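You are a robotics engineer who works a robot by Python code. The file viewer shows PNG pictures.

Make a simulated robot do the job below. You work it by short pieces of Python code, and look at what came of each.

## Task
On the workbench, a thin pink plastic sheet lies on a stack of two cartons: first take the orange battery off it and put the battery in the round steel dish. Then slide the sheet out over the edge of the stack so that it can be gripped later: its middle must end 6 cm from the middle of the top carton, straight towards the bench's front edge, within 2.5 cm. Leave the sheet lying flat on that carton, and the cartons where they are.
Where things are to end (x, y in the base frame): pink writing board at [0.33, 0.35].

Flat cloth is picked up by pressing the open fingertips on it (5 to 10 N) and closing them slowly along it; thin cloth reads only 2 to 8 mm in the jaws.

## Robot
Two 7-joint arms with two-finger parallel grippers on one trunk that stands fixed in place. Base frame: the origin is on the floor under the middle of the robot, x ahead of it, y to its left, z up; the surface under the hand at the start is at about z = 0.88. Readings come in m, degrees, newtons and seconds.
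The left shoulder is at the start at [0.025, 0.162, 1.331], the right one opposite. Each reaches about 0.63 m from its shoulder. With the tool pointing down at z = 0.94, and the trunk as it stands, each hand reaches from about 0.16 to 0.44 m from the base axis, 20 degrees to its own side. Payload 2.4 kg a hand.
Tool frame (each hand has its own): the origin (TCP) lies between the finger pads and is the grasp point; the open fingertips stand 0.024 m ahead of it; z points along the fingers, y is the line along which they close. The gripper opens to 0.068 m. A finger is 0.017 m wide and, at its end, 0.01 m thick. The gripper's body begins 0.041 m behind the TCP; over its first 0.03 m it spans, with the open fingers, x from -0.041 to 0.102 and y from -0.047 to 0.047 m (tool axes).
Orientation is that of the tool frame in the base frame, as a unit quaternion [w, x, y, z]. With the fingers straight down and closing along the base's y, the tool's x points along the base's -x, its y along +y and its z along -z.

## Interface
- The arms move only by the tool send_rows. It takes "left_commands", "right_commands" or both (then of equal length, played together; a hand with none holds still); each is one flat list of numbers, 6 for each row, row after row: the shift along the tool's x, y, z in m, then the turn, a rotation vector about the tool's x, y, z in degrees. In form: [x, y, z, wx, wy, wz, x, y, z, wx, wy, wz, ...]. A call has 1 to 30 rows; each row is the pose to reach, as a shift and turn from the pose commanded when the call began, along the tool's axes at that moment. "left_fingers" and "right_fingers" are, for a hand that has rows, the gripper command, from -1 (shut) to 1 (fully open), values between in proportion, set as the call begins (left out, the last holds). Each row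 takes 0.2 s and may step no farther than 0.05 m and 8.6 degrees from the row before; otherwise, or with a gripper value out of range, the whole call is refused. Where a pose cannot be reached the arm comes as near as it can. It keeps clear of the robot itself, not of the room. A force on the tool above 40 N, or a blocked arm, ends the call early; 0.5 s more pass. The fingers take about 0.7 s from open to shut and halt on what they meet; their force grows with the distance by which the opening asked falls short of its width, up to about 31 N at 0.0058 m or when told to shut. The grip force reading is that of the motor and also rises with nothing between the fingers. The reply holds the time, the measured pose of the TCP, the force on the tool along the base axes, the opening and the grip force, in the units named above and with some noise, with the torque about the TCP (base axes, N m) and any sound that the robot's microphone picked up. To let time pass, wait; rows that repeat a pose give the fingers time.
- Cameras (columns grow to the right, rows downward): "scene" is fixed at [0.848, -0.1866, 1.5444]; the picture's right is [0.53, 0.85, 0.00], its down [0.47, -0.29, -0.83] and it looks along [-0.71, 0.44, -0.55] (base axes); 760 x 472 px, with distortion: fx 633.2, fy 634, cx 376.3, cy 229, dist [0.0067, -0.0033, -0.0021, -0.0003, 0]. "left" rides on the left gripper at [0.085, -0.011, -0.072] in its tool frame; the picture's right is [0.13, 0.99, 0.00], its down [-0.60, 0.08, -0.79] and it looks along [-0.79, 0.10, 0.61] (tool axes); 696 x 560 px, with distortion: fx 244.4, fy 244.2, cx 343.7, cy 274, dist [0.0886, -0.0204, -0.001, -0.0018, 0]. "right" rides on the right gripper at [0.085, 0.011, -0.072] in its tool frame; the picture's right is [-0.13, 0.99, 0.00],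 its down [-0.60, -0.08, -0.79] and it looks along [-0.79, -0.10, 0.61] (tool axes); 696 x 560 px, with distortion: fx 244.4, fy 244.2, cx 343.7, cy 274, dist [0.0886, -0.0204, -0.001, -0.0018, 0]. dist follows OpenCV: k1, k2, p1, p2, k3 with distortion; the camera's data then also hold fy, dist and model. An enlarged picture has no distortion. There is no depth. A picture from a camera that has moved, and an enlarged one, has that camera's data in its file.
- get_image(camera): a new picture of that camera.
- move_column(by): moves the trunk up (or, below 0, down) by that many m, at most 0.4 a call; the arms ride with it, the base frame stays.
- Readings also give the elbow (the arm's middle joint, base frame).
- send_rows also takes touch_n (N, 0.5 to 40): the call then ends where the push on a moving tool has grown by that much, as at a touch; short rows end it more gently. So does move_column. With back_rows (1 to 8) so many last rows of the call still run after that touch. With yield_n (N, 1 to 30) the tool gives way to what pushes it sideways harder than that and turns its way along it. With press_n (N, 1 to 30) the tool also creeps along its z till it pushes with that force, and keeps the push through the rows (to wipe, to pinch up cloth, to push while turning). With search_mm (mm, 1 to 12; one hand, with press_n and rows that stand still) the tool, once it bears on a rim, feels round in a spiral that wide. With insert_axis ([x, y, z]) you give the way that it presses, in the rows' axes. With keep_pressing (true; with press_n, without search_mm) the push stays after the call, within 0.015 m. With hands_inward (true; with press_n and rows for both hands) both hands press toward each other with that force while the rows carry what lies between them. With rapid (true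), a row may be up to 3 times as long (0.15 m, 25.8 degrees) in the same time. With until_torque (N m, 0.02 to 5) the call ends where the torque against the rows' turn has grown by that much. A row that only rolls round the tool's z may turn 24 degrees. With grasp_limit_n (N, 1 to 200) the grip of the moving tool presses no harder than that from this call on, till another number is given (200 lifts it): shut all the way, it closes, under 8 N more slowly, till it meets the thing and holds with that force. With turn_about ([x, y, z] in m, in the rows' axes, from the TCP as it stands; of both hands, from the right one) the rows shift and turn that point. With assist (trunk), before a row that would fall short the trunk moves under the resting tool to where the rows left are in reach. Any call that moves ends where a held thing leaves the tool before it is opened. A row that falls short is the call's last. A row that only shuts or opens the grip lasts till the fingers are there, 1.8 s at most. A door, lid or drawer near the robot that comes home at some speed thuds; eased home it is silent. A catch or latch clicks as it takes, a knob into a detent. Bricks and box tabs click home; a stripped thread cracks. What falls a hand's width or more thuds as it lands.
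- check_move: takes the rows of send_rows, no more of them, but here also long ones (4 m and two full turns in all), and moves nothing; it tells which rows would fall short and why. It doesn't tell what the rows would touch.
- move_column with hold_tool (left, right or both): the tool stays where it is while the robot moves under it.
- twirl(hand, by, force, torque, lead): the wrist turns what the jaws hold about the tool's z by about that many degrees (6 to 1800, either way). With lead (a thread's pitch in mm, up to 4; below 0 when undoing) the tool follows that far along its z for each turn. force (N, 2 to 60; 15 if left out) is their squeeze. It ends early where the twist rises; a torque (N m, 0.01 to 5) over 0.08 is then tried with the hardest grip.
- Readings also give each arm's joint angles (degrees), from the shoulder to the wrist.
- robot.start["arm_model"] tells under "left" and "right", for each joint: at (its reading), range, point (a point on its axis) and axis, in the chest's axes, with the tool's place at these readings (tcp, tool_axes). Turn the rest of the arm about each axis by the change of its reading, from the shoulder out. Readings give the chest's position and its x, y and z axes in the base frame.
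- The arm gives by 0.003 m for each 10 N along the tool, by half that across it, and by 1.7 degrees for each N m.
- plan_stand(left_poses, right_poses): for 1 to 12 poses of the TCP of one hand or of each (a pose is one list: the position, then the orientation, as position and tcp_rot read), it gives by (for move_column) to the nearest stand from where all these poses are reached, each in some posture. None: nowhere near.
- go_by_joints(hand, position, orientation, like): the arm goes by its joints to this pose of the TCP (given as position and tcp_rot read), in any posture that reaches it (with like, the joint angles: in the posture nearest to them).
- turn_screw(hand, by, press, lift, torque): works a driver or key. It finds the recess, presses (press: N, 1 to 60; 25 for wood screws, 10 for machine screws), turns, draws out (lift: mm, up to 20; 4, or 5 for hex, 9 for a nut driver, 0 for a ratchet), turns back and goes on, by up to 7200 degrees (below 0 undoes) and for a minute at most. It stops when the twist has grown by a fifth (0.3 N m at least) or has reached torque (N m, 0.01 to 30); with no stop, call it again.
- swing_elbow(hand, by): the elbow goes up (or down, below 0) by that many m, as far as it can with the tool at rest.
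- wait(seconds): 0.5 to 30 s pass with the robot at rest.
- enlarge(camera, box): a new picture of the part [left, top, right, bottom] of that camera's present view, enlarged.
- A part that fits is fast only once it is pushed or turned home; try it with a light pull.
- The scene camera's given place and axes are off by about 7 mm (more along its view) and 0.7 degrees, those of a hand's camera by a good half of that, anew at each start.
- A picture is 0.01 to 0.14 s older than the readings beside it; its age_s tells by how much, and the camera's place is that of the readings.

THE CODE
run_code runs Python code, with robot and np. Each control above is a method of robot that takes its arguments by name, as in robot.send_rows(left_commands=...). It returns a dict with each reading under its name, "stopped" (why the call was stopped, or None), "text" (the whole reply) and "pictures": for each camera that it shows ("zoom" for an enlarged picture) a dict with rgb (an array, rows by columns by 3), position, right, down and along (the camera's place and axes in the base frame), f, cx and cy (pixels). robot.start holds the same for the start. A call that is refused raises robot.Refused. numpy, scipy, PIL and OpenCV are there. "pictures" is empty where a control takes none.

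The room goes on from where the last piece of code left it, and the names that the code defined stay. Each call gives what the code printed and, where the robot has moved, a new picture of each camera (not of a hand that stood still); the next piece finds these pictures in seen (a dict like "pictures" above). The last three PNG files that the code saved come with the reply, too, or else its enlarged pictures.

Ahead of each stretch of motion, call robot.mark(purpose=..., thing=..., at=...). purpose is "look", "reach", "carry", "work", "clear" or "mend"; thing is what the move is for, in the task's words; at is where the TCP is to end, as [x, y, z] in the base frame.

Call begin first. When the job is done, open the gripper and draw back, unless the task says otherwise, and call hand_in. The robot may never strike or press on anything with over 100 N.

Request:
begin()

```text
The code runs in /workdir/runs/start0.
clock: 0.0
left_position: [0.2242, 0.3171, 1.2992]
left_tcp_rot: [-0.001, 0.0, 1.0, -0.001]
left_force: [0.0, 0.2, 0.3]
left_wrist_torque: [-0.02, 0.01, 0.04]
left_finger_gap: 0.0681
left_grasp_force: 0.0
left_joint angles: [22.5, 120.7, -7.4, 118.2, 122.6, -90.0, 20.4]
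left_elbow: [0.0029, 0.3682, 1.4502]
right_position: [0.3226, 0.056, 1.22]
right_tcp_rot: [0.0, 0.0, 1.0, 0.0]
right_force: [0.7, -0.4, -0.5]
right_wrist_torque: [0.02, 0.0, -0.03]
right_finger_gap: 0.0682
right_grasp_force: 0.0
right_joint angles: [96.6, 5.4, -83.1, 87.4, -85.0, 97.5, -97.4]
right_elbow: [0.267, -0.1558, 1.3565]
trunk travel left (down, up): [-0.544, 0.306]
chest position: [0.0089, 0.0022, 1.3312]
chest axes: [[0.9997, -0.0003, -0.0235], [0.0002, 1.0, -0.0023], [0.0235, 0.0023, 0.9997]]
at 0 s; pictures: scene, right, left
```

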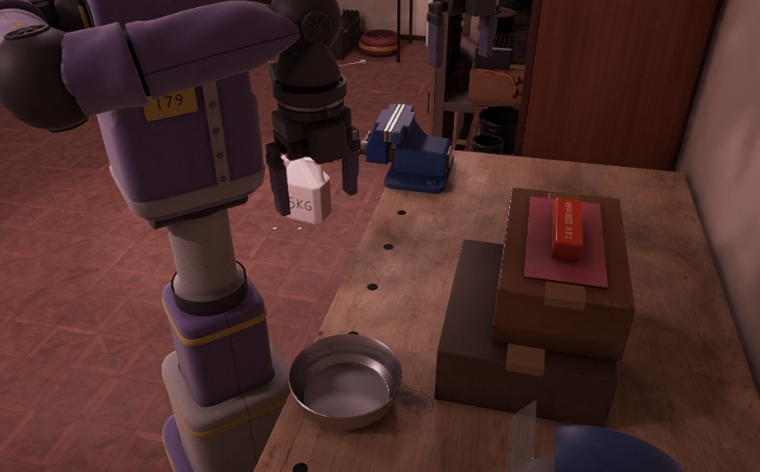

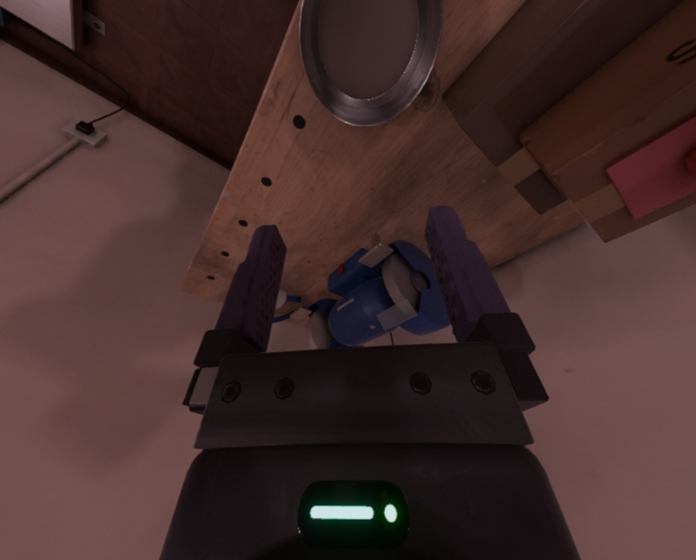

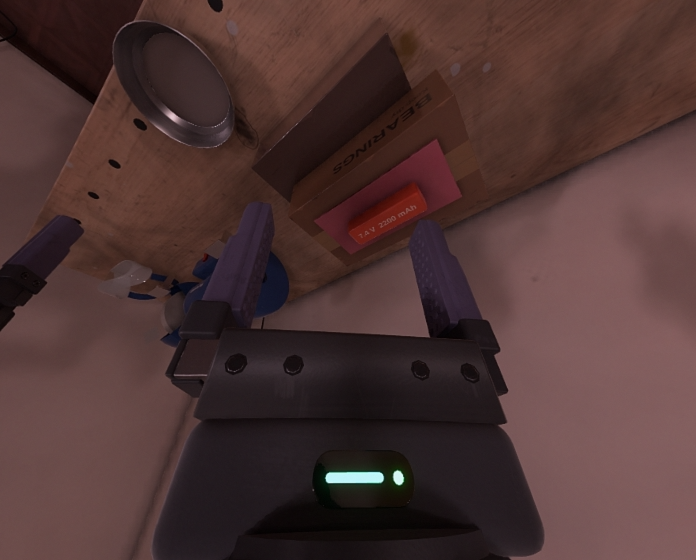

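```python
import json
s=robot.start
print(s.keys())
for k,p in s['pictures'].items():
    print(k,{a:(b if a!='rgb' else b.shape) for a,b in p.items()})
print(s['arm_model'])
from PIL import Image
z=robot.enlarge(camera='scene',box=[420,160,680,440])
print(z['text']); print({a:(b if a!='rgb' else b.shape) for a,b in z['pictures']['zoom'].items()})
z1=z['pictures']['zoom']
z=robot.enlarge(camera='left',box=[240,20,500,280]); z2=z['pictures']['zoom']
print({a:(b if a!='rgb' else b.shape) for a,b in z['pictures']['zoom'].items()})
```

```text
dict_keys(['stopped', 'text', 'clock', 'left_position', 'left_tcp_rot', 'left_force', 'left_wrist_torque', 'left_finger_gap', 'left_grasp_force', 'left_joint angles', 'left_elbow', 'right_position', 'right_tcp_rot', 'right_force', 'right_wrist_torque', 'right_finger_gap', 'right_grasp_force', 'right_joint angles', 'right_elbow', 'trunk travel left (down, up)', 'chest position', 'chest axes', 'pictures', 'arm_model'])
scene {'position': array([ 0.848 , -0.1866,  1.5444]), 'right': array([0.528 , 0.8492, 0.    ]), 'down': array([ 0.4709, -0.2928, -0.8322]), 'along': array([-0.7067,  0.4394, -0.5546]), 'f': 633.2, 'cx': 376.3, 'cy': 229.0, 'fy': 634.0, 'dist': array([ 0.0067, -0.0033, -0.0021, -0.0003,  0.    ]), 'model': 'radial', 'age_s': 0.093, 'rgb': (472, 760, 3)}
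right {'position': array([0.2403, 0.0696, 1.2935]), 'right': array([ 1.286e-01,  9.917e-01, -1.000e-04]), 'down': array([ 0.604 , -0.0782,  0.7931]), 'along': array([ 0.7865, -0.102 , -0.6091]), 'f': 244.4, 'cx': 343.7, 'cy': 274.0, 'fy': 244.2, 'dist': array([ 0.0886, -0.0204, -0.001 , -0.0018,  0.    ]), 'model': 'radial', 'age_s': 0.035, 'rgb': (560, 696, 3)}
left {'position': array([0.1413, 0.305 , 1.3696]), 'right': array([-1.280e-01,  9.917e-01,  4.000e-04]), 'down': array([0.6057, 0.0779, 0.7918]), 'along': array([ 0.7853,  0.1015, -0.6107]), 'f': 244.4, 'cx': 343.7, 'cy': 274.0, 'fy': 244.2, 'dist': array([ 0.0886, -0.0204, -0.001 , -0.0018,  0.    ]), 'model': 'radial', 'age_s': 0.038, 'rgb': (560, 696, 3)}
{'left': {'at': [22.51, 120.72, -7.4, 118.24, 122.65, -90.04, 20.41], 'range': [[-66.0, 170.0], [-23.0, 147.0], [-147.0, 147.0], [2.0, 144.0], [-164.0, 164.0], [-115.0, 115.0], [-172.0, 172.0]], 'point': [[0.0153, 0.0981, 0.0005], [0.0153, 0.1592, 0.0006], [0.0012, 0.2208, 0.0346], [-0.0068, 0.3663, 0.1212], [0.0667, 0.3623, 0.1372], [0.2074, 0.3099, 0.1408], [0.2088, 0.3101, 0.0858]], 'axis': [[0.0001, -1.0, -0.0023], [0.9224, -0.0008, 0.3862], [0.1973, -0.8586, -0.4731], [0.2104, 0.5084, -0.835], [-0.9369, 0.3488, -0.0236], [-0.3486, -0.9372, -0.0124], [-0.0259, -0.0036, 0.9997]], 'slides': [False, False, False, False, False, False, False], 'tcp': [0.2117, 0.3105, -0.0252], 'tool_axes': [[-0.9997, 0.0, -0.0259], [-0.0001, 1.0, 0.0036], [0.0259, 0.0036, -0.9997]]}, 'right': {'at': [96.59, 5.38, -83.1, 87.37, -85.01, 97.53, -97.36], 'range': [[-66.0, 170.0], [-23.0, 147.0], [-147.0, 147.0], [2.0, 144.0], [-164.0, 164.0], [-115.0, 115.0], [-172.0, 172.0]], 'point': [[0.0153, -0.1041, 0.0], [0.0153, -0.1653, -0.0001], [0.0863, -0.172, 0.0083], [0.2539, -0.1619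, 0.0315], [0.2884, -0.0961, 0.0441], [0.3069, 0.0515, 0.0648], [0.3083, 0.0517, 0.0098]], 'axis': [[0.0001, -1.0, -0.0023], [0.1183, 0.0023, -0.993], [0.9886, -0.094, 0.1176], [-0.1286, -0.1218, 0.9842], [0.1235, 0.9827, 0.1377], [-0.9914, 0.1282, -0.0254], [0.0261, 0.0034, -0.9997]], 'slides': [False, False, False, False, False, False, False], 'tcp': [0.3112, 0.0521, -0.1011], 'tool_axes': [[-0.9997, 0.0001, -0.0261], [0.0, 1.0, 0.0034], [0.0261, 0.0034, -0.9997]]}}
1.69 times; it has an f, cx and cy of its own
{'position': array([ 0.848 , -0.1866,  1.5444]), 'right': array([0.528 , 0.8492, 0.    ]), 'down': array([ 0.4709, -0.2928, -0.8322]), 'along': array([-0.7067,  0.4394, -0.5546]), 'f': 1068.7, 'cx': 98.1, 'cy': 116.1, 'age_s': 0.093, 'rgb': (473, 760, 3)}
{'position': array([0.1413, 0.305 , 1.3696]), 'right': array([-1.280e-01,  9.917e-01,  4.000e-04]), 'down': array([0.6057, 0.0779, 0.7918]), 'along': array([ 0.7853,  0.1015, -0.6107]), 'f': 563.1, 'cx': 290.2, 'cy': 548.0, 'age_s': 0.038, 'rgb': (562, 696, 3)}
at 0 s; pictures: 002_zoom.png, 003_zoom.png
```

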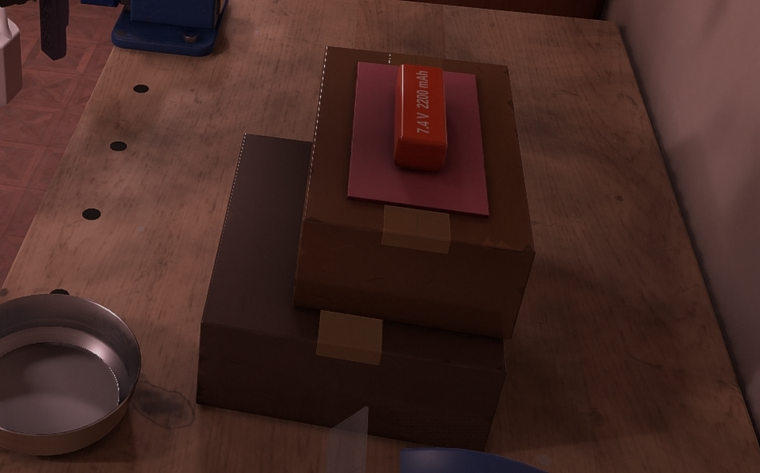

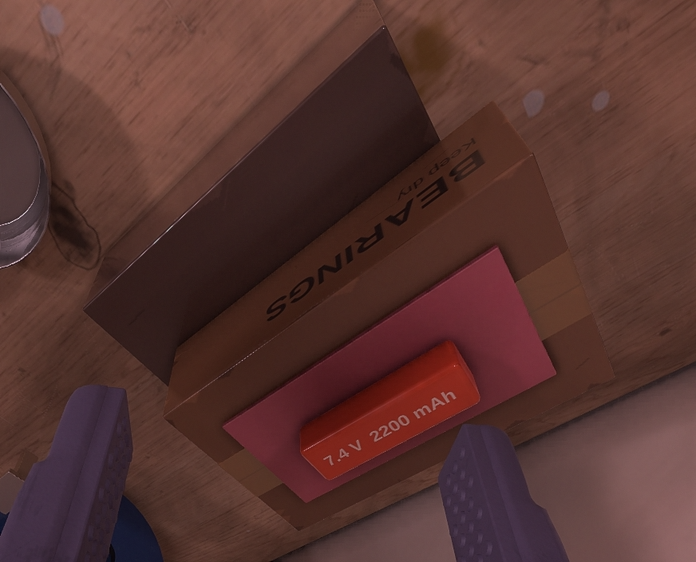

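```python
import cv2
def ray(p,u,v):
    if 'dist' in p:
        K=np.array([[p['f'],0,p['cx']],[0,p.get('fy',p['f']),p['cy']],[0,0,1]])
        x,y=cv2.undistortPoints(np.array([[[u,v]]],float),K,np.array(p['dist'],float))[0,0]
    else:
        x,y=(u-p['cx'])/p['f'],(v-p['cy'])/p['f']
    d=x*np.array(p['right'])+y*np.array(p['down'])+np.array(p['along'])
    return np.array(p['position']),d/np.linalg.norm(d)
def onz(p,u,v,z):
    o,d=ray(p,u,v); return o+d*(z-o[2])/d[2]
def tri(*obs):
    A=np.zeros((3,3));b=np.zeros(3);R=[]
    for p,u,v in obs:
        o,d=ray(p,u,v);M=np.eye(3)-np.outer(d,d);A+=M;b+=M@o;R.append((o,M))
    x=np.linalg.solve(A,b)
    return x,[float(np.linalg.norm(M@(x-o))) for o,M in R]
def proj(p,X):
    X=np.array(X,float)-p['position']; x,y,z=X@p['right'],X@p['down'],X@p['along']
    x/=z;y/=z
    if 'dist' in p:
        k1,k2,p1,p2,k3=p['dist'];r=x*x+y*y;g=1+k1*r+k2*r*r
        x,y=x*g+2*p1*x*y+p2*(r+2*x*x),y*g+p1*(r+2*y*y)+2*p2*x*y
    return np.array([p['f']*x+p['cx'],p.get('fy',p['f'])*y+p['cy']])
np.set_printoptions(precision=4,suppress=True)
za=robot.enlarge(camera='scene',box=[480,180,660,320])['pictures']['zoom']
zb=robot.enlarge(camera='left',box=[280,90,500,275])['pictures']['zoom']
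zc=robot.enlarge(camera='right',box=[480,80,696,260])['pictures']['zoom']
```

```text
at 0 s; pictures: 004_zoom.png, 005_zoom.png, 006_zoom.png
```

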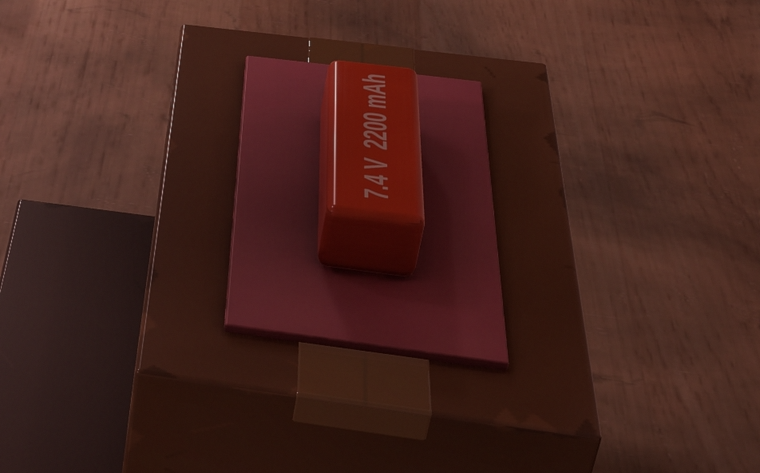

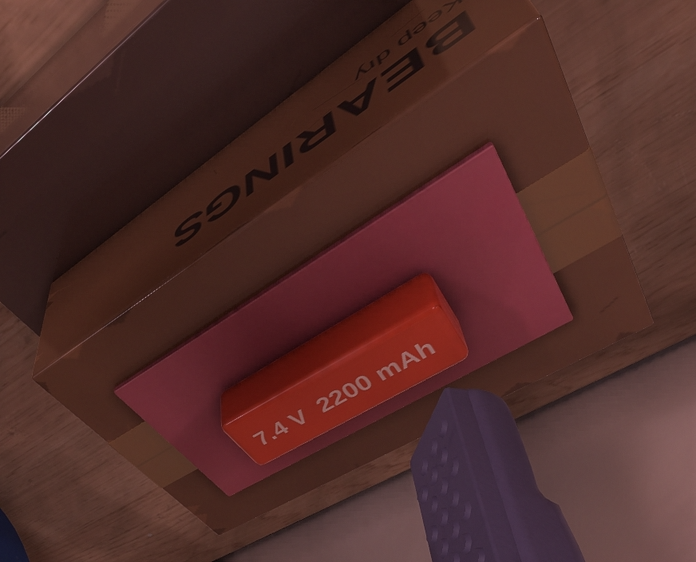

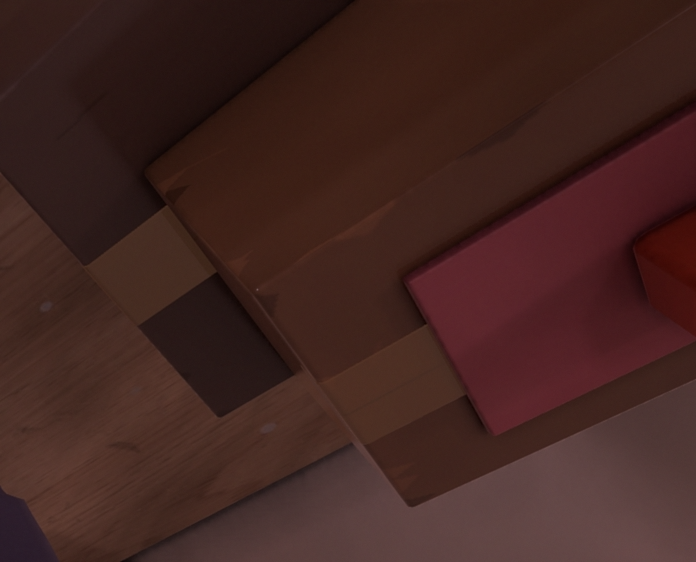

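```python
P={}
P['sheet front near']=tri((za,225,324),(zb,115,391),(zc,408,283))
P['sheet back near']=tri((za,508,363),(zb,230,496),(zc,496,434))
P['sheet front far']=tri((za,247,56),(zb,494,146))
P['sheet back far']=tri((za,481,81),(zb,573,319))
P['cart front near']=tri((za,138,371),(zb,33,378),(zc,258,291))
P['cart back near']=tri((za,600,437),(zb,219,533),(zc,413,507))
P['cart front far']=tri((za,184,25),(zb,541,16))
P['cart back far']=tri((za,546,64),(zb,654,325))
P['bat top front near']=tri((za,328,209),(zb,224,429))
P['bat top back near']=tri((za,423,219),(zb,260,464))
P['bat top front far']=tri((za,332,62),(zb,443,304))
P['bat top back far']=tri((za,415,69),(zb,468,356))
P['low front near']=tri((z1,201,322),(z2,85,310))
P['low front far']=tri((z1,246,134),(z2,385,27))
for k,v in P.items(): print(k,v[0],np.round(v[1],4))
S=s['pictures']
print(tri((S['scene'],353,333),(S['left'],215,4)))
print(tri((S['scene'],300,467),(S['left'],140,124),(S['right'],299,122)))
for uv in [(384,187),(320,330),(257,470),(402,212),(388,246),(372,286),(353,333),(300,467)]:
    print(uv,onz(S['scene'],*uv,0.88))
zd=robot.enlarge(camera='scene',box=[270,320,430,440])['pictures']['zoom']
ze=robot.enlarge(camera='left',box=[90,0,270,160])['pictures']['zoom']
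zf=robot.enlarge(camera='right',box=[270,0,470,160])['pictures']['zoom']
```

```text
sheet front near [0.4113 0.2975 1.0586] [0.0044 0.0066 0.005 ]
sheet back near [0.4824 0.3686 1.0588] [0.004  0.0065 0.0061]
sheet front far [0.2715 0.4406 1.0533] [0.0048 0.0048]
sheet back far [0.3431 0.5116 1.0537] [0.0046 0.0046]
cart front near [0.4113 0.2558 1.0546] [0.0047 0.007  0.005 ]
cart back near [0.5244 0.3682 1.0546] [0.004  0.0072 0.0064]
cart front far [0.2289 0.4414 1.048 ] [0.0057 0.0057]
cart back far [0.3437 0.5551 1.0491] [0.004 0.004]
bat top front near [0.4065 0.3503 1.0838] [0.0036 0.0036]
bat top back near [0.4302 0.3738 1.0835] [0.0049 0.0049]
bat top front far [0.3259 0.4342 1.0801] [0.0037 0.0037]
bat top back far [0.3505 0.4559 1.0816] [0.0046 0.0046]
low front near [0.3894 0.1843 0.9673] [0.0049 0.0049]
low front far [0.2067 0.3702 0.9637] [0.0069 0.0069]
(array([0.2235, 0.1532, 0.8839]), [0.006032322599703056, 0.0060323225997030395])
(array([ 0.3909, -0.0173,  0.8821]), [0.0055403821757021, 0.006009209762506821, 0.0008952545681630207])
(384, 187) [-0.125   0.4374  0.88  ]
(320, 330) [0.192 0.12  0.88 ]
(257, 470) [ 0.37   -0.0586  0.88  ]
(402, 212) [-0.0231  0.4147  0.88  ]
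(388, 246) [0.0599 0.3285 0.88  ]
(372, 286) [0.143  0.2433 0.88  ]
(353, 333) [0.2244 0.1595 0.88  ]
(300, 467) [ 0.3936 -0.0127  0.88  ]
at 0 s; pictures: 007_zoom.png, 008_zoom.png, 009_zoom.png
```

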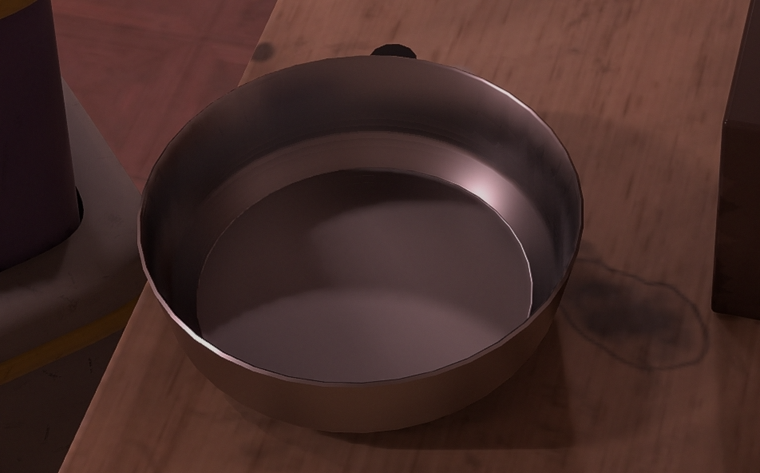

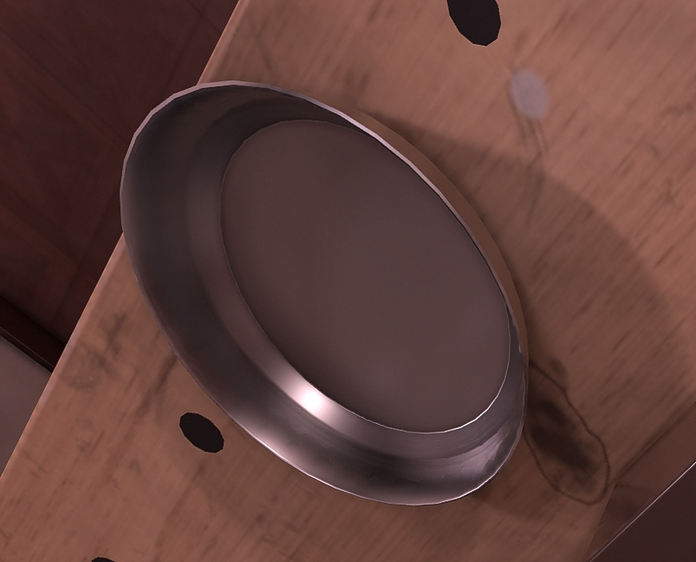

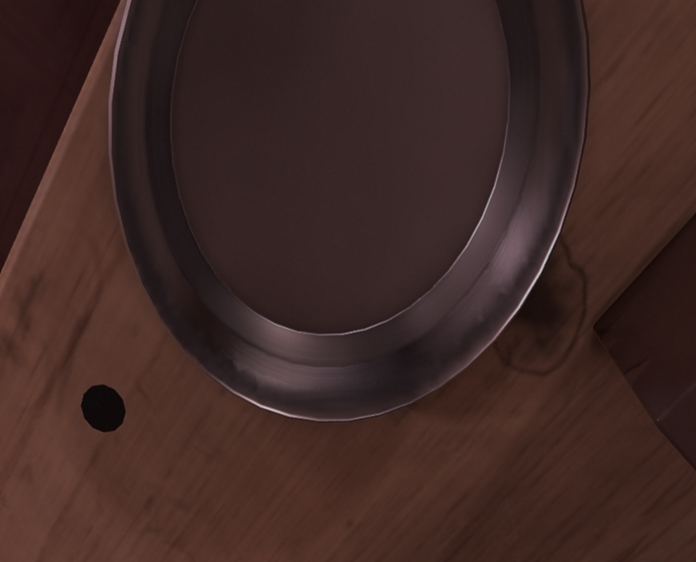

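```python
from scipy.optimize import least_squares
from scipy.spatial.transform import Rotation as Rot
obsS={ 'sfn':[(za,225,324,0),(zb,115,391,1),(zc,408,283,2)],
'sbn':[(za,508,363,0),(zb,230,496,1),(zc,496,434,2)],
'sff':[(za,247,56,0),(zb,494,146,1)],
'sbf':[(za,481,81,0),(zb,573,319,1)],
'cfn':[(za,138,371,0),(zb,33,378,1),(zc,258,291,2)],
'cbn':[(za,600,437,0),(zb,219,533,1),(zc,413,507,2)],
'cff':[(za,184,25,0),(zb,541,16,1)],
'cbf':[(za,546,64,0),(zb,654,325,1)],
'h1':[(S['scene'],300,467.5,0),(ze,202,432,1),(zf,103,408,2)],
'h2':[(zd,394,57,0),(ze,473,15,1)],
'lfn':[(z1,201,322,0),(z2,85,310,1),(zf,594,327,2)],
'lff':[(z1,246,134,0),(z2,385,27,1)]}
rim=[(zd,u,v,0) for u,v in [(138,225),(583,218),(370,55),(350,385),(200,343),(500,88),(180,133),(540,305)]]+[(ze,u,v,1) for u,v in [(121,195),(230,81),(420,505),(524,400),(160,105),(490,477),(180,357),(290,463)]]+[(zf,u,v,2) for u,v in [(109,110),(589,80),(330,421),(545,268),(200,371),(460,372)]]
bot=[(zd,u,v,0) for u,v in [(370,169),(532,285),(197,295),(240,217),(490,205)]]+[(ze,u,v,1) for u,v in [(221,205),(300,120),(430,432),(510,345),(290,362)]]+[(zf,u,v,2) for u,v in [(171,120),(510,95),(325,334),(220,277),(460,252)]]
def corr(p,e):
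    # e: 6-vector in camera axes
    C=np.array([p['right'],p['down'],p['along']]).T
    C2=C@Rot.from_rotvec(e[3:]).as_matrix()
    q=dict(p);q['position']=np.array(p['position'])+C@e[:3];q['right'],q['down'],q['along']=C2.T
    return q
def rect(c,name):
    x,y,z,th,w,l=c
    b=np.array([np.cos(th),np.sin(th),0]);a=np.array([-np.sin(th),np.cos(th),0])
    return np.array([x,y,z])+b*w/2*(1 if name[1]=='b' else -1)+a*l/2*(1 if name[2]=='f' else -1)
def pts(x,k):
    if k[0]=='s': return rect(x[18:24],k)
    if k[0]=='c': return rect(x[24:30],k)
    return {'h1':np.r_[x[30:32],x[34]],'h2':np.r_[x[32:34],x[34]],'lfn':np.r_[x[35:37],x[39]],'lff':np.r_[x[37:39],x[39]]}[k]
def res(x):
    E=x[:18].reshape(3,6);r=[]
    for i,(a,b) in enumerate([(0.005,0.5),(0.003,0.3),(0.003,0.3)]):
        r+=list(E[i,:3]/a)+list(np.degrees(E[i,3:])/b)
    for k,ob in obsS.items():
        for p,u,v,i in ob:
            r+=list((proj(corr(p,E[i]),pts(x,k))-[u,v])/2.0)
    for ob,z,rad in [(rim,x[42],x[43]),(bot,x[44],x[45])]:
        for p,u,v,i in ob:
            r.append((np.linalg.norm(onz(corr(p,E[i]),u,v,z)[:2]-x[40:42])-rad)/0.001)
    return np.array(r)
x0=np.r_[np.zeros(18),.377,.405,1.056,.78,.1,.2,.377,.405,1.052,.78,.16,.26,.39,-.017,.2235,.153,.88,.389,.184,.207,.37,.965,.33,.08,.92,.08,.885,.06]
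f=least_squares(res,x0);x=f.x
print(f.cost,len(f.fun));E=x[:18].reshape(3,6);print(E[:,:3],np.degrees(E[:,3:]))
sd=np.sqrt(np.diag(np.linalg.inv(f.jac.T@f.jac)))
print('sheet',x[18:24],sd[18:24]);print('carton',x[24:30]);print('holes',x[30:35]);print('low',x[35:40]);print('dish',x[40:46],sd[40:46])
for n,a,b in [('fn',(328,209),(224,429)),('bn',(423,219),(260,464)),('ff',(332,62),(443,304)),('bf',(415,69),(468,356))]:
    print(n,tri((corr(za,E[0]),*a),(corr(zb,E[1]),*b)))
for uv in [(384,187),(320,330),(257,470),(402,212),(388,246),(372,286),(353,333),(300,467)]:
    print(uv,onz(corr(S['scene'],E[0]),*uv,x[34]))
```

```text
416.5082007596228 115
[[-0.0022 -0.0035  0.0011]
 [-0.0006  0.0005 -0.0019]
 [ 0.0012 -0.0005  0.0033]] [[ 0.1382 -0.6369 -0.0842]
 [-0.0616  0.2037  0.0388]
 [ 0.2626 -0.5733 -0.1997]]
sheet [0.3705 0.3979 1.0624 0.7879 0.0991 0.1999] [0.0023 0.0029 0.003  0.0042 0.0009 0.0015]
carton [0.3705 0.3983 1.0581 0.7865 0.158  0.2586]
holes [ 0.388  -0.0196  0.2186  0.1493  0.8855]
low [0.3681 0.1707 0.202  0.3672 0.956 ]
dish [0.3152 0.0839 0.9257 0.0746 0.8857 0.0579] [0.0023 0.0023 0.0038 0.0006 0.0042 0.0005]
fn (array([0.398 , 0.3466, 1.0896]), [0.0008754948374455049, 0.000875494837445335])
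bn (array([0.4213, 0.3699, 1.0894]), [0.0006944349155578346, 0.0006944349155576216])
ff (array([0.318 , 0.4278, 1.0876]), [0.0008663558294636046, 0.0008663558294634705])
bf (array([0.3421, 0.4493, 1.089 ]), [0.0002686973803192302, 0.0002686973803191038])
(384, 187) [-0.1372  0.4248  0.8855]
(320, 330) [0.1833 0.1106 0.8855]
(257, 470) [ 0.363  -0.0659  0.8855]
(402, 212) [-0.0346  0.4028  0.8855]
(388, 246) [0.0493 0.3174 0.8855]
(372, 286) [0.1333 0.2331 0.8855]
(353, 333) [0.2155 0.1502 0.8855]
(300, 467) [ 0.3863 -0.0201  0.8855]
at 0 s; pictures: none, as the robot has not moved
```

```python
obsS['lfn']=obsS['lfn'][:2]
f=least_squares(res,x0);x=f.x
print(f.cost,len(f.fun),np.round(f.fun,1));E=x[:18].reshape(3,6);print(E[:,:3],np.degrees(E[:,3:]))
sd=np.sqrt(np.diag(np.linalg.inv(f.jac.T@f.jac)))
print('sheet',x[18:24],sd[18:24]);print('carton',x[24:30]);print('holes',x[30:35]);print('low',x[35:40]);print('dish',x[40:46],sd[40:46])
B=[]
for n,a,b in [('fn',(328,209),(224,429)),('bn',(423,219),(260,464)),('ff',(332,62),(443,304)),('bf',(415,69),(468,356))]:
    t=tri((corr(za,E[0]),*a),(corr(zb,E[1]),*b));print(n,t);B.append(t[0])
print(np.mean(B,0))
for uv in [(384,187),(320,330),(257,470),(402,212),(388,246),(372,286),(353,333),(300,467)]:
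    print(uv,onz(corr(S['scene'],E[0]),*uv,x[34]))
```

```text
9.819863370957242 113 [ 0.3 -0.7  0.4  0.5 -1.5  0.2  0.6  0.8 -0.1 -0.1 -0.1 -0.4 -0.9 -0.6
  0.6  0.2 -0.9  0.3  0.4  0.3 -0.3  0.1  0.8 -0.2  0.  -0.1 -0.2 -0.4
 -0.5  0.7 -0.  -0.1 -0.4 -0.4 -0.2  0.3  0.4  0.2 -0.2 -0.   0.2 -0.4
 -0.5 -0.1  0.1 -0.3  0.4  0.5  0.  -0.2 -0.2 -0.1  0.2  0.7 -0.1  0.
  0.1 -0.4  0.1 -0.1 -0.4  0.1  0.4  0.   0.1  0.2 -0.  -0.1  0.7  0.1
 -0.4 -0.4 -0.3 -0.1  0.1  0.1  0.   0.4  0.4 -0.   0.8 -0.2 -0.6 -1.2
  0.1  0.5  0.2 -0.6  0.2 -0.6 -0.5 -0.3  0.1  0.2 -0.2  0.6  0.8 -0.1
 -0.4  0.   0.  -0.5  0.7 -0.2 -0.2  0.3 -0.   0.3 -0.1  0.4  0.3 -0.2
 -0.3]
[[ 0.0015 -0.0033  0.0019]
 [ 0.0017  0.0023 -0.0004]
 [-0.0028 -0.0019  0.0019]] [[ 0.256  -0.7707  0.1049]
 [-0.039  -0.037  -0.1118]
 [ 0.0676 -0.2563  0.1025]]
sheet [0.3714 0.3982 1.0633 0.7861 0.0991 0.199 ] [0.0023 0.0029 0.003  0.0042 0.0009 0.0015]
carton [0.3715 0.3985 1.0591 0.7847 0.1579 0.2576]
holes [ 0.3874 -0.0189  0.2199  0.15    0.8887]
low [0.3843 0.1825 0.2027 0.3643 0.9744]
dish [0.3156 0.0841 0.9283 0.0741 0.8888 0.0575] [0.0023 0.0023 0.0038 0.0006 0.0041 0.0005]
fn (array([0.3991, 0.3472, 1.0909]), [0.0009452270077360753, 0.0009452270077361719])
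bn (array([0.4223, 0.3704, 1.0906]), [0.000620910147199889, 0.0006209101471999245])
ff (array([0.3193, 0.4282, 1.089 ]), [0.0008695177121681358, 0.000869517712167906])
bf (array([0.3433, 0.4495, 1.0903]), [0.0002783196819721278, 0.0002783196819721513])
[0.371  0.3988 1.0902]
(384, 187) [-0.1361  0.4252  0.8887]
(320, 330) [0.1842 0.1115 0.8887]
(257, 470) [ 0.3636 -0.0646  0.8887]
(402, 212) [-0.0334  0.4029  0.8887]
(388, 246) [0.0505 0.3177 0.8887]
(372, 286) [0.1344 0.2336 0.8887]
(353, 333) [0.2164 0.1509 0.8887]
(300, 467) [ 0.3869 -0.0189  0.8887]
at 0 s; pictures: none, as the robot has not moved
```

```python
zg=robot.enlarge(camera='scene',box=[240,90,390,225])['pictures']['zoom']
im=(255*(zg['rgb']/255.)**0.5).astype(np.uint8);Image.fromarray(im).save('g.png')
zh=robot.enlarge(camera='left',box=[150,190,330,420])['pictures']['zoom']
im=(255*(zh['rgb']/255.)**0.5).astype(np.uint8);Image.fromarray(im).save('h.png')
def Rq(q): return Rot.from_quat([q[1],q[2],q[3],q[0]])
def qR(R): q=R.as_quat(); return [float(q[3]),float(q[0]),float(q[1]),float(q[2])]
R0=Rq([0,0,1,0])
def Ryaw(d): return Rot.from_euler('z',d,degrees=True)*R0
def rel(p0,Ra,p,R): return list(map(float,np.r_[Ra.inv().apply(np.array(p)-p0),np.degrees((Ra.inv()*R).as_rotvec())]))
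pl=np.array(s['left_position']);Rl=Rq(s['left_tcp_rot']);pr=np.array(s['right_position']);Rr=Rq(s['right_tcp_rot'])
for yd in (-45,-70,-90):
    L=[([.372,.398,1.16],-45),([.372,.398,1.09],-45),([.372,.398,1.14],-45),([.33,.2,1.14],(yd-45)/2),([.316,.084,1.05],yd),([.316,.084,.915],yd)]
    r=robot.check_move(left_commands=sum([rel(pl,Rl,p,Ryaw(y)) for p,y in L],[]),right_commands=rel(pr,Rr,[.29,-.2,1.22],Rr)*len(L))
    print(yd,r['text'])
```

```text
-45 left hand would fall short: row 5, 6 (row 5: joint 1, 2 at its end (1 is at the shoulder); short by 0.059 m and 0.0 degrees; another posture of the arm reaches the last pose; with assist the robot looks for a place from which the rows are in reach)
-70 left hand would fall short: row 5, 6 (row 5: joint 1, 2 at its end (1 is at the shoulder); short by 0.059 m and 5.0 degrees; another posture of the arm reaches the last pose; with assist the robot looks for a place from which the rows are in reach)
-90 left hand would fall short: row 5, 6 (row 5: joint 1, 2 at its end (1 is at the shoulder); short by 0.059 m and 9.0 degrees; another posture of the arm reaches the last pose; with assist the robot looks for a place from which the rows are in reach)
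at 0 s; pictures: scene, g.png, h.png
```

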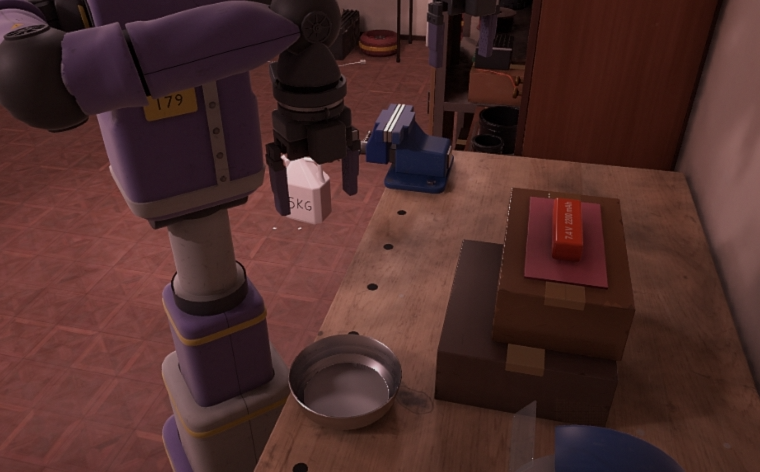

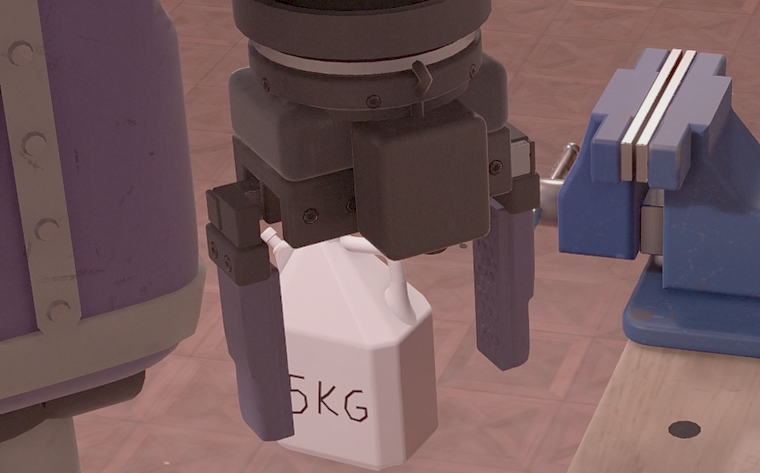

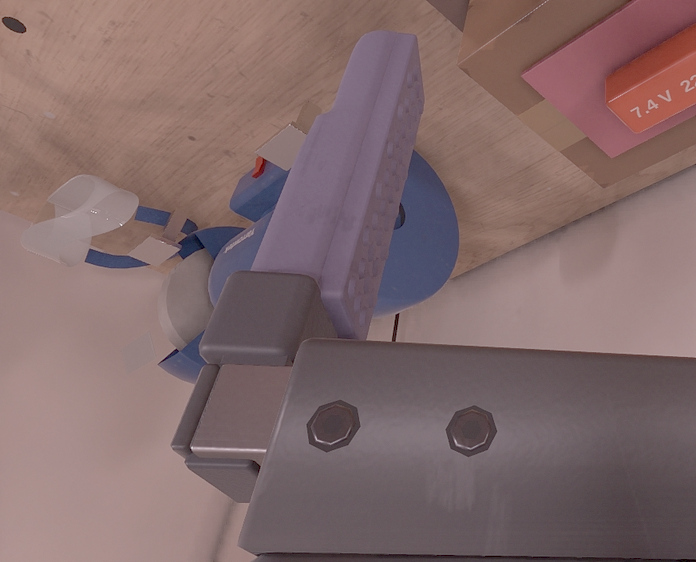

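```python
AM=s['arm_model']
def fk(q,hand='left',st=None,allp=False):
    st=st or s
    m=AM[hand];R=np.eye(3);t=np.zeros(3);ps=[]
    for i in range(7):
        p=np.array(m['point'][i]);a=np.array(m['axis'][i]);a=a/np.linalg.norm(a)
        ps.append(R@p+t)
        Ri=Rot.from_rotvec(a*np.radians(q[i]-m['at'][i])).as_matrix()
        t=t+R@(p-Ri@p);R=R@Ri
    C=np.array(st['chest axes']).T;c=np.array(st['chest position'])
    P_=C@(R@np.array(m['tcp'])+t)+c;Rt=Rot.from_matrix(C@R@np.array(m['tool_axes']).T)
    if allp: return P_,Rt,np.array([C@p+c for p in ps])
    return P_,Rt
q0=np.array(s['left_joint angles'])
p_,R_,ps=fk(q0,allp=True);print(p_,qR(R_),ps)
rng=np.array(AM['left']['range'])
def ik(p,R,qi,hand='left',w=1e-4,st=None,qref=None):
    qref=qi if qref is None else qref
    def r(q):
        a,b=fk(q,hand,st);return np.r_[(a-p)*10,(b*R.inv()).as_rotvec()*2,w*(q-qref)]
    f=least_squares(r,np.clip(qi,rng[:,0]+1,rng[:,1]-1),bounds=(rng[:,0],rng[:,1]));return f.x,np.linalg.norm(f.fun[:6])
rs=np.random.RandomState(0)
for p,y in [([.372,.398,1.17],-45),([.316,.084,.915],-45),([.316,.084,.915],-90)]:
    sol=[]
    for k in range(40):
        qi=rs.uniform(rng[:,0],rng[:,1]);q,e=ik(np.array(p),Ryaw(y),qi)
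        if e<5e-3: sol.append(q)
    print(p,y)
    for q in sorted(sol,key=lambda q:(q[5]>0,q[1])): print(np.round(q),fk(q,allp=True)[2][3])
```

```text
[0.2203 0.3127 1.3003] [0.0017683548497862852, -3.706966276599116e-05, 0.9999981857726546, 0.0007071056248451783] [[0.0242 0.1003 1.3311]
 [0.0242 0.1614 1.3311]
 [0.011  0.2231 1.3652]
 [0.0051 0.3688 1.4516]
 [0.0789 0.3649 1.4659]
 [0.2197 0.3125 1.4664]
 [0.2198 0.3126 1.4114]]
[0.372, 0.398, 1.17] -45
[  85.    5.   78.   62.  -79.  -98. -111.] [0.2595 0.2079 1.3107]
[ 101.    6.  106.   62. -107.  -80. -110.] [0.2574 0.2098 1.3659]
[ 120.   18.  141.   62. -150.  -62.  -95.] [0.2293 0.2499 1.4207]
[  57.   49.  -16.   62.   45. -115.  -57.] [0.1723 0.3371 1.2595]
[  57.   49.  -16.   62.   45. -115.  -57.] [0.1723 0.3371 1.2595]
[  59.   53.  -26.   62.   54. -111.  -53.] [0.1661 0.346  1.2701]
[  59.   53.  -26.   62.   54. -111.  -53.] [0.166  0.3462 1.2704]
[ 122.   56. -147.   62.  120.  -73.  -52.] [0.1611 0.3509 1.3884]
[ 84.  64. -77.  62.  84. -94. -47.] [0.1526 0.3648 1.3218]
[ 96.  64. -97.  62.  93. -89. -47.] [0.1521 0.3651 1.3391]
[-58. 124.  34.  62. 119. -73. -51.] [0.1605 0.3517 1.3869]
[-56. 126.  27.  62. 125. -71. -53.] [0.1637 0.347  1.3947]
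[90.  4. 87. 62. 92. 92. 68.] [0.2608 0.2055 1.3285]
[97.  5. 99. 62. 80. 85. 69.] [0.2597 0.2067 1.3521]
[86.  5. 81. 62. 99. 96. 69.] [0.2601 0.2069 1.3161]
[115.  13. 131.  62.  44.  66.  79.] [0.2404 0.234  1.4083]
[ 69.  13.  49.  62. 135. 115.  78.] [0.2421 0.2346 1.2595]
[120.  18. 141.  62.  29.  62.  85.] [0.2291 0.2502 1.4209]
[122.  21. 147.  62.  21.  60.  90.] [0.2225 0.2599 1.4256]
[ 122.   56. -147.   62.  -60.   73.  128.] [0.1611 0.3509 1.3885]
[  64.   58.  -40.   62. -116.  106.  130.] [0.1598 0.3549 1.2852]
[ 110.   62. -120.   62.  -76.   82.  132.] [0.1539 0.362  1.3606]
[ 108.   62. -118.   62.  -77.   83.  132.] [0.1536 0.3625 1.3583]
[-52. 147. -12.  62. -10.  59. 106.] [0.1976 0.2964 1.4293]
[-52. 147. -12.  62. -10.  59. 106.] [0.1975 0.2964 1.4293]
[0.316, 0.084, 0.915] -45
[ 13. -16.   2.  77. -16. -89. -43.] [0.096  0.0974 1.1105]
[ 13. -13.  -2.  77. -12. -90. -40.] [0.0966 0.1085 1.1077]
[ 13. -10.  -6.  77.  -8. -90. -37.] [0.0977 0.1178 1.1061]
[ 14.  -4. -13.  77.  -1. -91. -31.] [0.1014 0.1375 1.1044]
[ 19.   8. -30.  77.  15. -89. -18.] [0.1173 0.1795 1.1099]
[ 24.  15. -44.  77.  26. -86.  -8.] [0.134  0.2052 1.1214]
[ 30.  19. -54.  77.  34. -82.  -2.] [0.1487 0.2207 1.1338]
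[ 37.  23. -68.  77.  43. -77.   5.] [0.1668 0.2333 1.151 ]
[  57.   25. -101.   77.   62.  -61.   18.] [0.2105 0.2394 1.2001]
[ 46.  25. -83.  77.  52. -70.  11.] [0.187  0.2404 1.1724]
[ 48.  26. -86.  77.  54. -68.  13.] [0.1915 0.241  1.1774]
[ 14. -23.  12.  77. 155.  86. 129.] [0.0972 0.0729 1.1195]
[ 13. -16.   2.  77. 164.  89. 136.] [0.0959 0.0968 1.1106]
[  82.    9. -147.   77.  -87.   31. -153.] [0.2558 0.1851 1.2698]
[  22.   13.  -40.   77. -157.   87.  169.] [0.1285 0.198  1.1173]
[  24.   15.  -44.   77. -153.   85.  172.] [0.1346 0.2061 1.1219]
[  76.   16. -135.   77.  -98.   40. -154.] [0.2468 0.208  1.2522]
[  74.   17. -131.   77. -100.   42. -154.] [0.2439 0.2129 1.2473]
[  41.   24.  -75.   77. -133.   74. -172.] [0.1762 0.2376 1.1608]
[  41.   24.  -75.   77. -133.   74. -172.] [0.1762 0.2376 1.1608]
[0.316, 0.084, 0.915] -90
[ 14. -23.  12.  77. -25. -86. -96.] [0.0973 0.0729 1.1195]
[ 14. -23.  12.  77. -25. -86. -96.] [0.0973 0.0729 1.1195]
[ 13.  -8.  -8.  77.  -7. -90. -81.] [0.0984 0.1229 1.1054]
[ 22.  13. -39.  77.  22. -87. -56.] [0.128  0.1971 1.1169]
[ 23.  14. -42.  77.  25. -86. -54.] [0.1319 0.2026 1.1198]
[ 24.  15. -44.  77.  26. -86. -53.] [0.1341 0.2053 1.1215]
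[ 25.  15. -45.  77.  27. -85. -53.] [0.1357 0.2072 1.1227]
[  74.   17. -130.   77.   79.  -43.  -19.] [0.243  0.2143 1.2458]
[  65.   23. -115.   77.   70.  -53.  -23.] [0.2266 0.2316 1.2213]
[  60.   24. -105.   77.   65.  -58.  -26.] [0.2159 0.2375 1.207 ]
[ 41.  25. -75.  77.  47. -73. -37.] [0.1768 0.2377 1.1613]
[  60.   25. -105.   77.   64.  -58.  -26.] [0.2152 0.2378 1.2061]
[  59.   25. -104.   77.   64.  -59.  -26.] [0.2137 0.2384 1.2041]
[  58.   25. -102.   77.   62.  -60.  -27.] [0.2112 0.2392 1.201 ]
[ 45.  25. -81.  77.  51. -71. -35.] [0.1844 0.2399 1.1695]
[ 14. -23.  12.  77. 155.  86.  84.] [0.0972 0.0729 1.1195]
[ 14. -23.  12.  77. 155.  86.  84.] [0.0973 0.0729 1.1195]
[ 13. -16.   3.  77. 163.  89.  91.] [0.0959 0.0948 1.1112]
[  80.   12. -143.   77.  -91.   34.  162.] [0.253  0.1941 1.2637]
[  26.   17.  -47.   77. -151.   84.  129.] [0.1389 0.211  1.1254]
[  33.   21.  -61.   77. -141.   79.  136.] [0.1573 0.2275 1.1418]
[  42.   25.  -76.   77. -132.   73.  144.] [0.1783 0.2383 1.1629]
at 0 s; pictures: none, as the robot has not moved
```

```python
qg,e=ik(np.array([.372,.398,1.17]),Ryaw(-45),np.array([80,63,-70,62,80,-96,-47.]));print(qg,e)
for t in np.linspace(0,1,11):
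    p_,R_,ps=fk(q0+(qg-q0)*t,allp=True);print(round(t,1),p_,R_.apply([0,0,1]),ps[3])
```

```text
[ 79.9328  63.2176 -69.8255  62.4392  80.8026 -96.6071 -47.1833] 4.188355058593464e-07
0.0 [0.2203 0.3127 1.3003] [ 0.0035  0.0014 -1.    ] [0.0051 0.3688 1.4516]
0.1 [0.232  0.3382 1.2932] [ 0.0655 -0.0531 -0.9964] [0.0035 0.3809 1.4276]
0.2 [0.2432 0.3609 1.2809] [ 0.1101 -0.0983 -0.989 ] [0.0069 0.3902 1.4035]
0.3 [0.2551 0.3793 1.2642] [ 0.137  -0.1345 -0.9814] [0.015  0.3967 1.3805]
0.4 [0.2683 0.3928 1.2447] [ 0.147  -0.1613 -0.9759] [0.0274 0.4003 1.3596]
0.5 [0.2831 0.4012 1.2244] [ 0.1417 -0.1772 -0.9739] [0.0437 0.401  1.3416]
0.6 [0.2994 0.405  1.205 ] [ 0.1236 -0.1798 -0.9759] [0.0631 0.3989 1.3273]
0.7 [0.3169 0.4052 1.1885] [ 0.0961 -0.166  -0.9814] [0.0847 0.3939 1.3172]
0.8 [0.3351 0.4032 1.1762] [ 0.0633 -0.1328 -0.9891] [0.1076 0.3863 1.3117]
0.9 [0.3536 0.4004 1.1697] [ 0.0297 -0.0778 -0.9965] [0.1308 0.3763 1.3109]
1.0 [0.372 0.398 1.17 ] [-0.  0. -1.] [0.1533 0.3639 1.3148]
at 0 s; pictures: none, as the robot has not moved
```

```python
robot.mark(purpose='reach',thing='orange battery',at=[.372,.398,1.091])
r=robot.go_by_joints(hand='left',position=[.372,.398,1.17],orientation=qR(Ryaw(-45)),like=[float(a) for a in qg])
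print(r['text'])
```

```text
clock: 2.8
left_position: [0.3731, 0.3985, 1.1716]
left_tcp_rot: [0.0, 0.382, 0.924, 0.001]
left_force: [0.0, -0.6, 0.0]
left_wrist_torque: [-0.01, 0.0, -0.01]
left_finger_gap: 0.0681
left_grasp_force: 0.0
left_joint angles: [77.6, 65.0, -66.3, 67.0, 80.1, -97.8, -44.8]
left_elbow: [0.148, 0.3685, 1.3092]
right_position: [0.3225, 0.0562, 1.22]
right_tcp_rot: [0.0, 0.0, 1.0, 0.0]
right_force: [0.4, -0.1, -0.6]
right_wrist_torque: [0.03, -0.03, 0.03]
right_finger_gap: 0.0682
right_grasp_force: 0.1
right_joint angles: [96.6, 5.5, -83.1, 87.8, -85.0, 97.6, -97.0]
right_elbow: [0.267, -0.1558, 1.3565]
trunk travel left (down, up): [-0.544, 0.306]
chest position: [0.0113, 0.0035, 1.331]
chest axes: [[0.9997, -0.0001, -0.0245], [0.0, 1.0, -0.0026], [0.0245, 0.0026, 0.9997]]
at 3 s; pictures: scene, left
```

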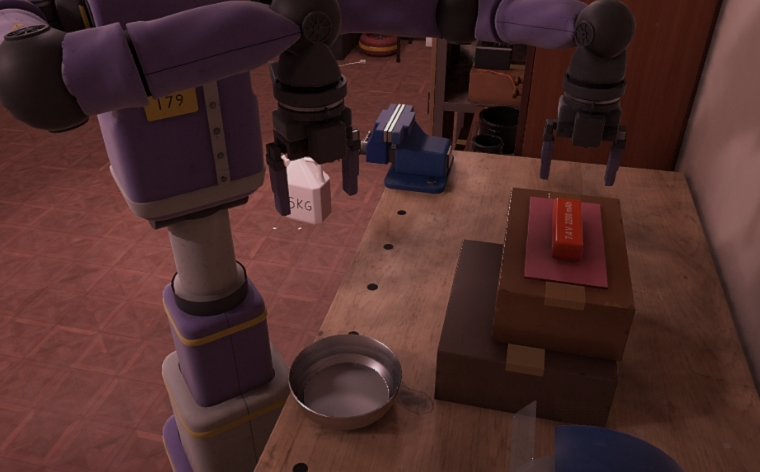

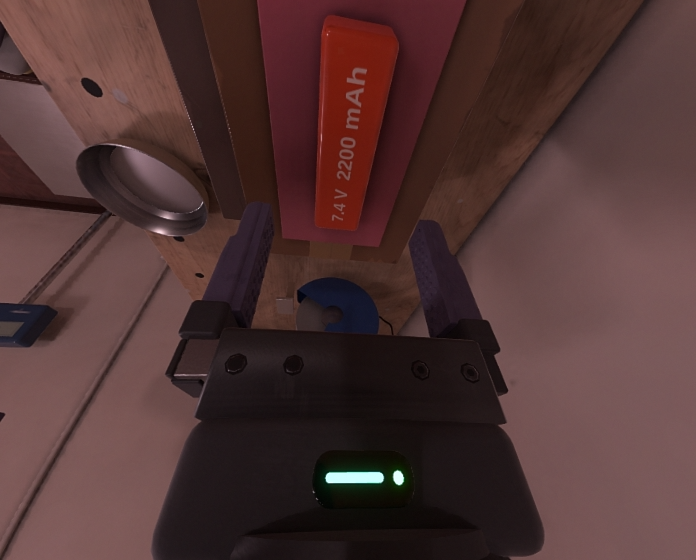

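```python
st=r
L2=seen['left'];S2=seen['scene']
zi=robot.enlarge(camera='left',box=[220,0,480,280])['pictures']['zoom']
zj=robot.enlarge(camera='scene',box=[500,130,660,290])['pictures']['zoom']
zk=robot.enlarge(camera='left',box=[60,60,260,260])['pictures']['zoom']
for k in ['sfn','sbn','cfn','cbn']: print(k,proj(corr(zi,E[1]),pts(x,k)))
for b in B: print(proj(corr(zi,E[1]),b))
pl=np.array(st['left_position']);Rl=Rq(st['left_tcp_rot'])
for sy in(-1,1):
  for sx in (-1,1):
    X=pl+Rl.apply([sx*.0085,sy*.034,.024]);print(sx,sy,proj(corr(zj,E[0]),X),proj(corr(zi,E[1]),X))
print(proj(corr(zk,E[1]),pts(x,'h2')),proj(corr(zk,E[1]),pts(x,'h1')))
```

```text
sfn [202.1463 469.662 ]
sbn [406.4459 489.1185]
cfn [149.4915 499.0552]
cbn [445.6958 525.5966]
[270.9508 445.8813]
[355.5724 453.9337]
[294.4607  40.5714]
[437.4092  79.6577]
-1 -1 [288.9726 157.6706] [194.6067 452.1562]
1 -1 [289.5454 139.0877] [188.4882 394.3638]
-1 1 [453.6522 174.7474] [462.5595 478.7402]
1 1 [451.4292 155.5568] [486.016  427.0684]
[171.5424  94.6538] [382.411  496.3515]
at 3 s; pictures: 018_zoom.png, 019_zoom.png, 020_zoom.png
```

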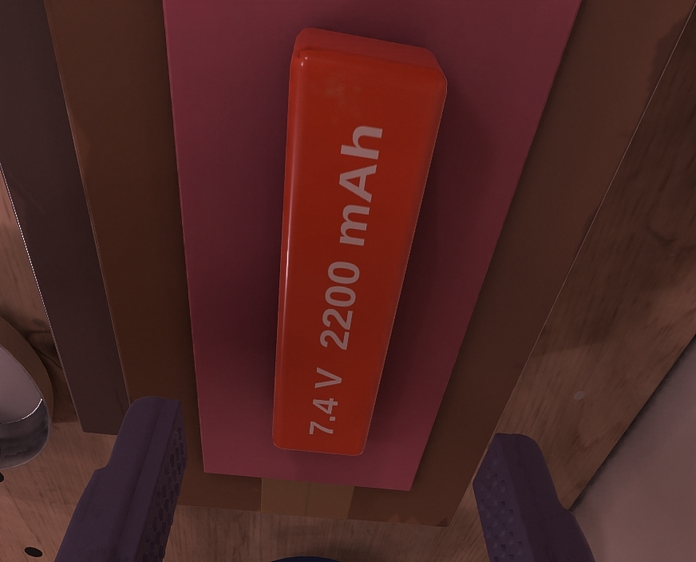

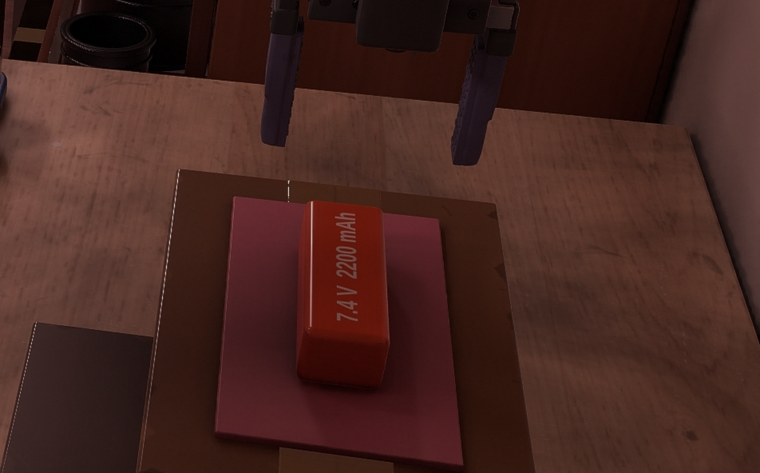

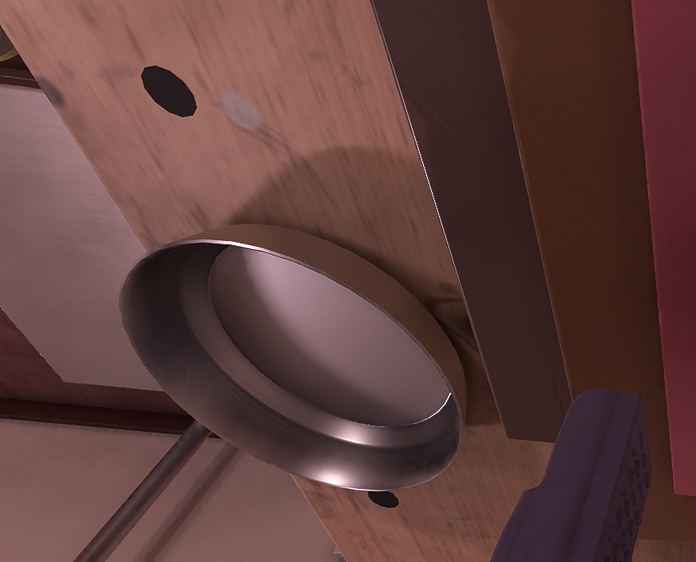

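```python
obsS['sfn'].append((zi,204,472,1));obsS['sbn'].append((zi,411,490,1));obsS['cbn'].append((zi,449,526,1))
obsS['h2'].append((zk,169,91,1));obsS['h1'].append((zk,383,497,1));obsS['lfn'].append((zk,507,437,1))
rim+=[(zk,u,v,1) for u,v in [(119,302),(190,239),(370,491),(460,430),(210,429),(140,262),(440,472)]]
bot+=[(zk,u,v,1) for u,v in [(209,278),(390,426),(440,409),(280,383)]]
def res2(x):
    E=x[:18].reshape(3,6);r=list(res(x))
    for sy,uv in [(-1,(285,148)),(1,(452,164))]:
        r+=list((proj(corr(zj,E[0]),pl+Rl.apply([-.006,sy*.034,.024]))-uv)/4)
    return np.array(r)
f=least_squares(res2,x);x=f.x
print(f.cost,len(f.fun),f.fun[-4:]);E=x[:18].reshape(3,6);print(E[:,:3],np.degrees(E[:,3:]))
sd=np.sqrt(np.diag(np.linalg.inv(f.jac.T@f.jac)))
print('sheet',x[18:24],sd[18:24]);print('carton',x[24:30]);print('holes',x[30:35]);print('low',x[35:40]);print('dish',x[40:46],sd[40:46])
B=[]
for n,a,b,c in [('fn',(328,209),(224,429),(272,448)),('bn',(423,219),(260,464),(363,456)),('ff',(332,62),(443,304),(292,48)),('bf',(415,69),(468,356),(448,72))]:
    t=tri((corr(za,E[0]),*a),(corr(zb,E[1]),*b),(corr(zi,E[1]),*c));print(n,t);B.append(t[0])
print(np.mean(B,0))
print([onz(corr(zi,E[1]),*c,np.mean(B,0)[2]) for c in [(272,448),(363,456),(292,48),(448,72)]])
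print([onz(corr(zi,E[1]),*c,x[20]+.002) for c in [(299,27),(433,50)]])
print([onz(corr(za,E[0]),*c,x[20]+.002) for c in [(319,268),(417,279)]])
```

```text
19.386680111209152 140 [0.6843 0.6007 0.2256 0.7165]
[[ 0.0025 -0.0021  0.0062]
 [ 0.0003  0.0024  0.0034]
 [-0.002  -0.0026  0.0042]] [[ 0.2747 -0.7414  0.2986]
 [ 0.0777 -0.0518  0.0119]
 [ 0.1166 -0.3155  0.2197]]
sheet [0.373  0.397  1.0627 0.7846 0.0987 0.1977] [0.0009 0.0009 0.0015 0.0039 0.0007 0.0011]
carton [0.373  0.3974 1.0583 0.7827 0.1571 0.256 ]
holes [ 0.3876 -0.0174  0.221   0.151   0.889 ]
low [0.3851 0.1822 0.2048 0.3634 0.9749]
dish [0.3163 0.0849 0.9291 0.0736 0.8894 0.0572] [0.0011 0.0009 0.0021 0.0004 0.0023 0.0004]
fn (array([0.4003, 0.3458, 1.0903]), [0.000636075173033513, 0.0008806418525843579, 0.00045481039174452147])
bn (array([0.4241, 0.3696, 1.0896]), [0.0005832885821329743, 0.0013431797564441483, 0.001139970757257053])
ff (array([0.3213, 0.4258, 1.0888]), [0.0006632652444559864, 0.0013388303791568871, 0.0011329442962497555])
bf (array([0.3451, 0.4487, 1.089 ]), [0.00029532150297517873, 0.0008427013378720594, 0.0006718339399196295])
[0.3727 0.3975 1.0894]
[array([0.4009, 0.3447, 1.0894]), array([0.4254, 0.37  , 1.0894]), array([0.3211, 0.4247, 1.0894]), array([0.3449, 0.4493, 1.0894])]
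[array([0.3215, 0.425 , 1.0647]), array([0.3449, 0.4488, 1.0647])]
[array([0.4023, 0.3437, 1.0647]), array([0.4268, 0.3695, 1.0647])]
at 3 s; pictures: none, as the robot has not moved
```

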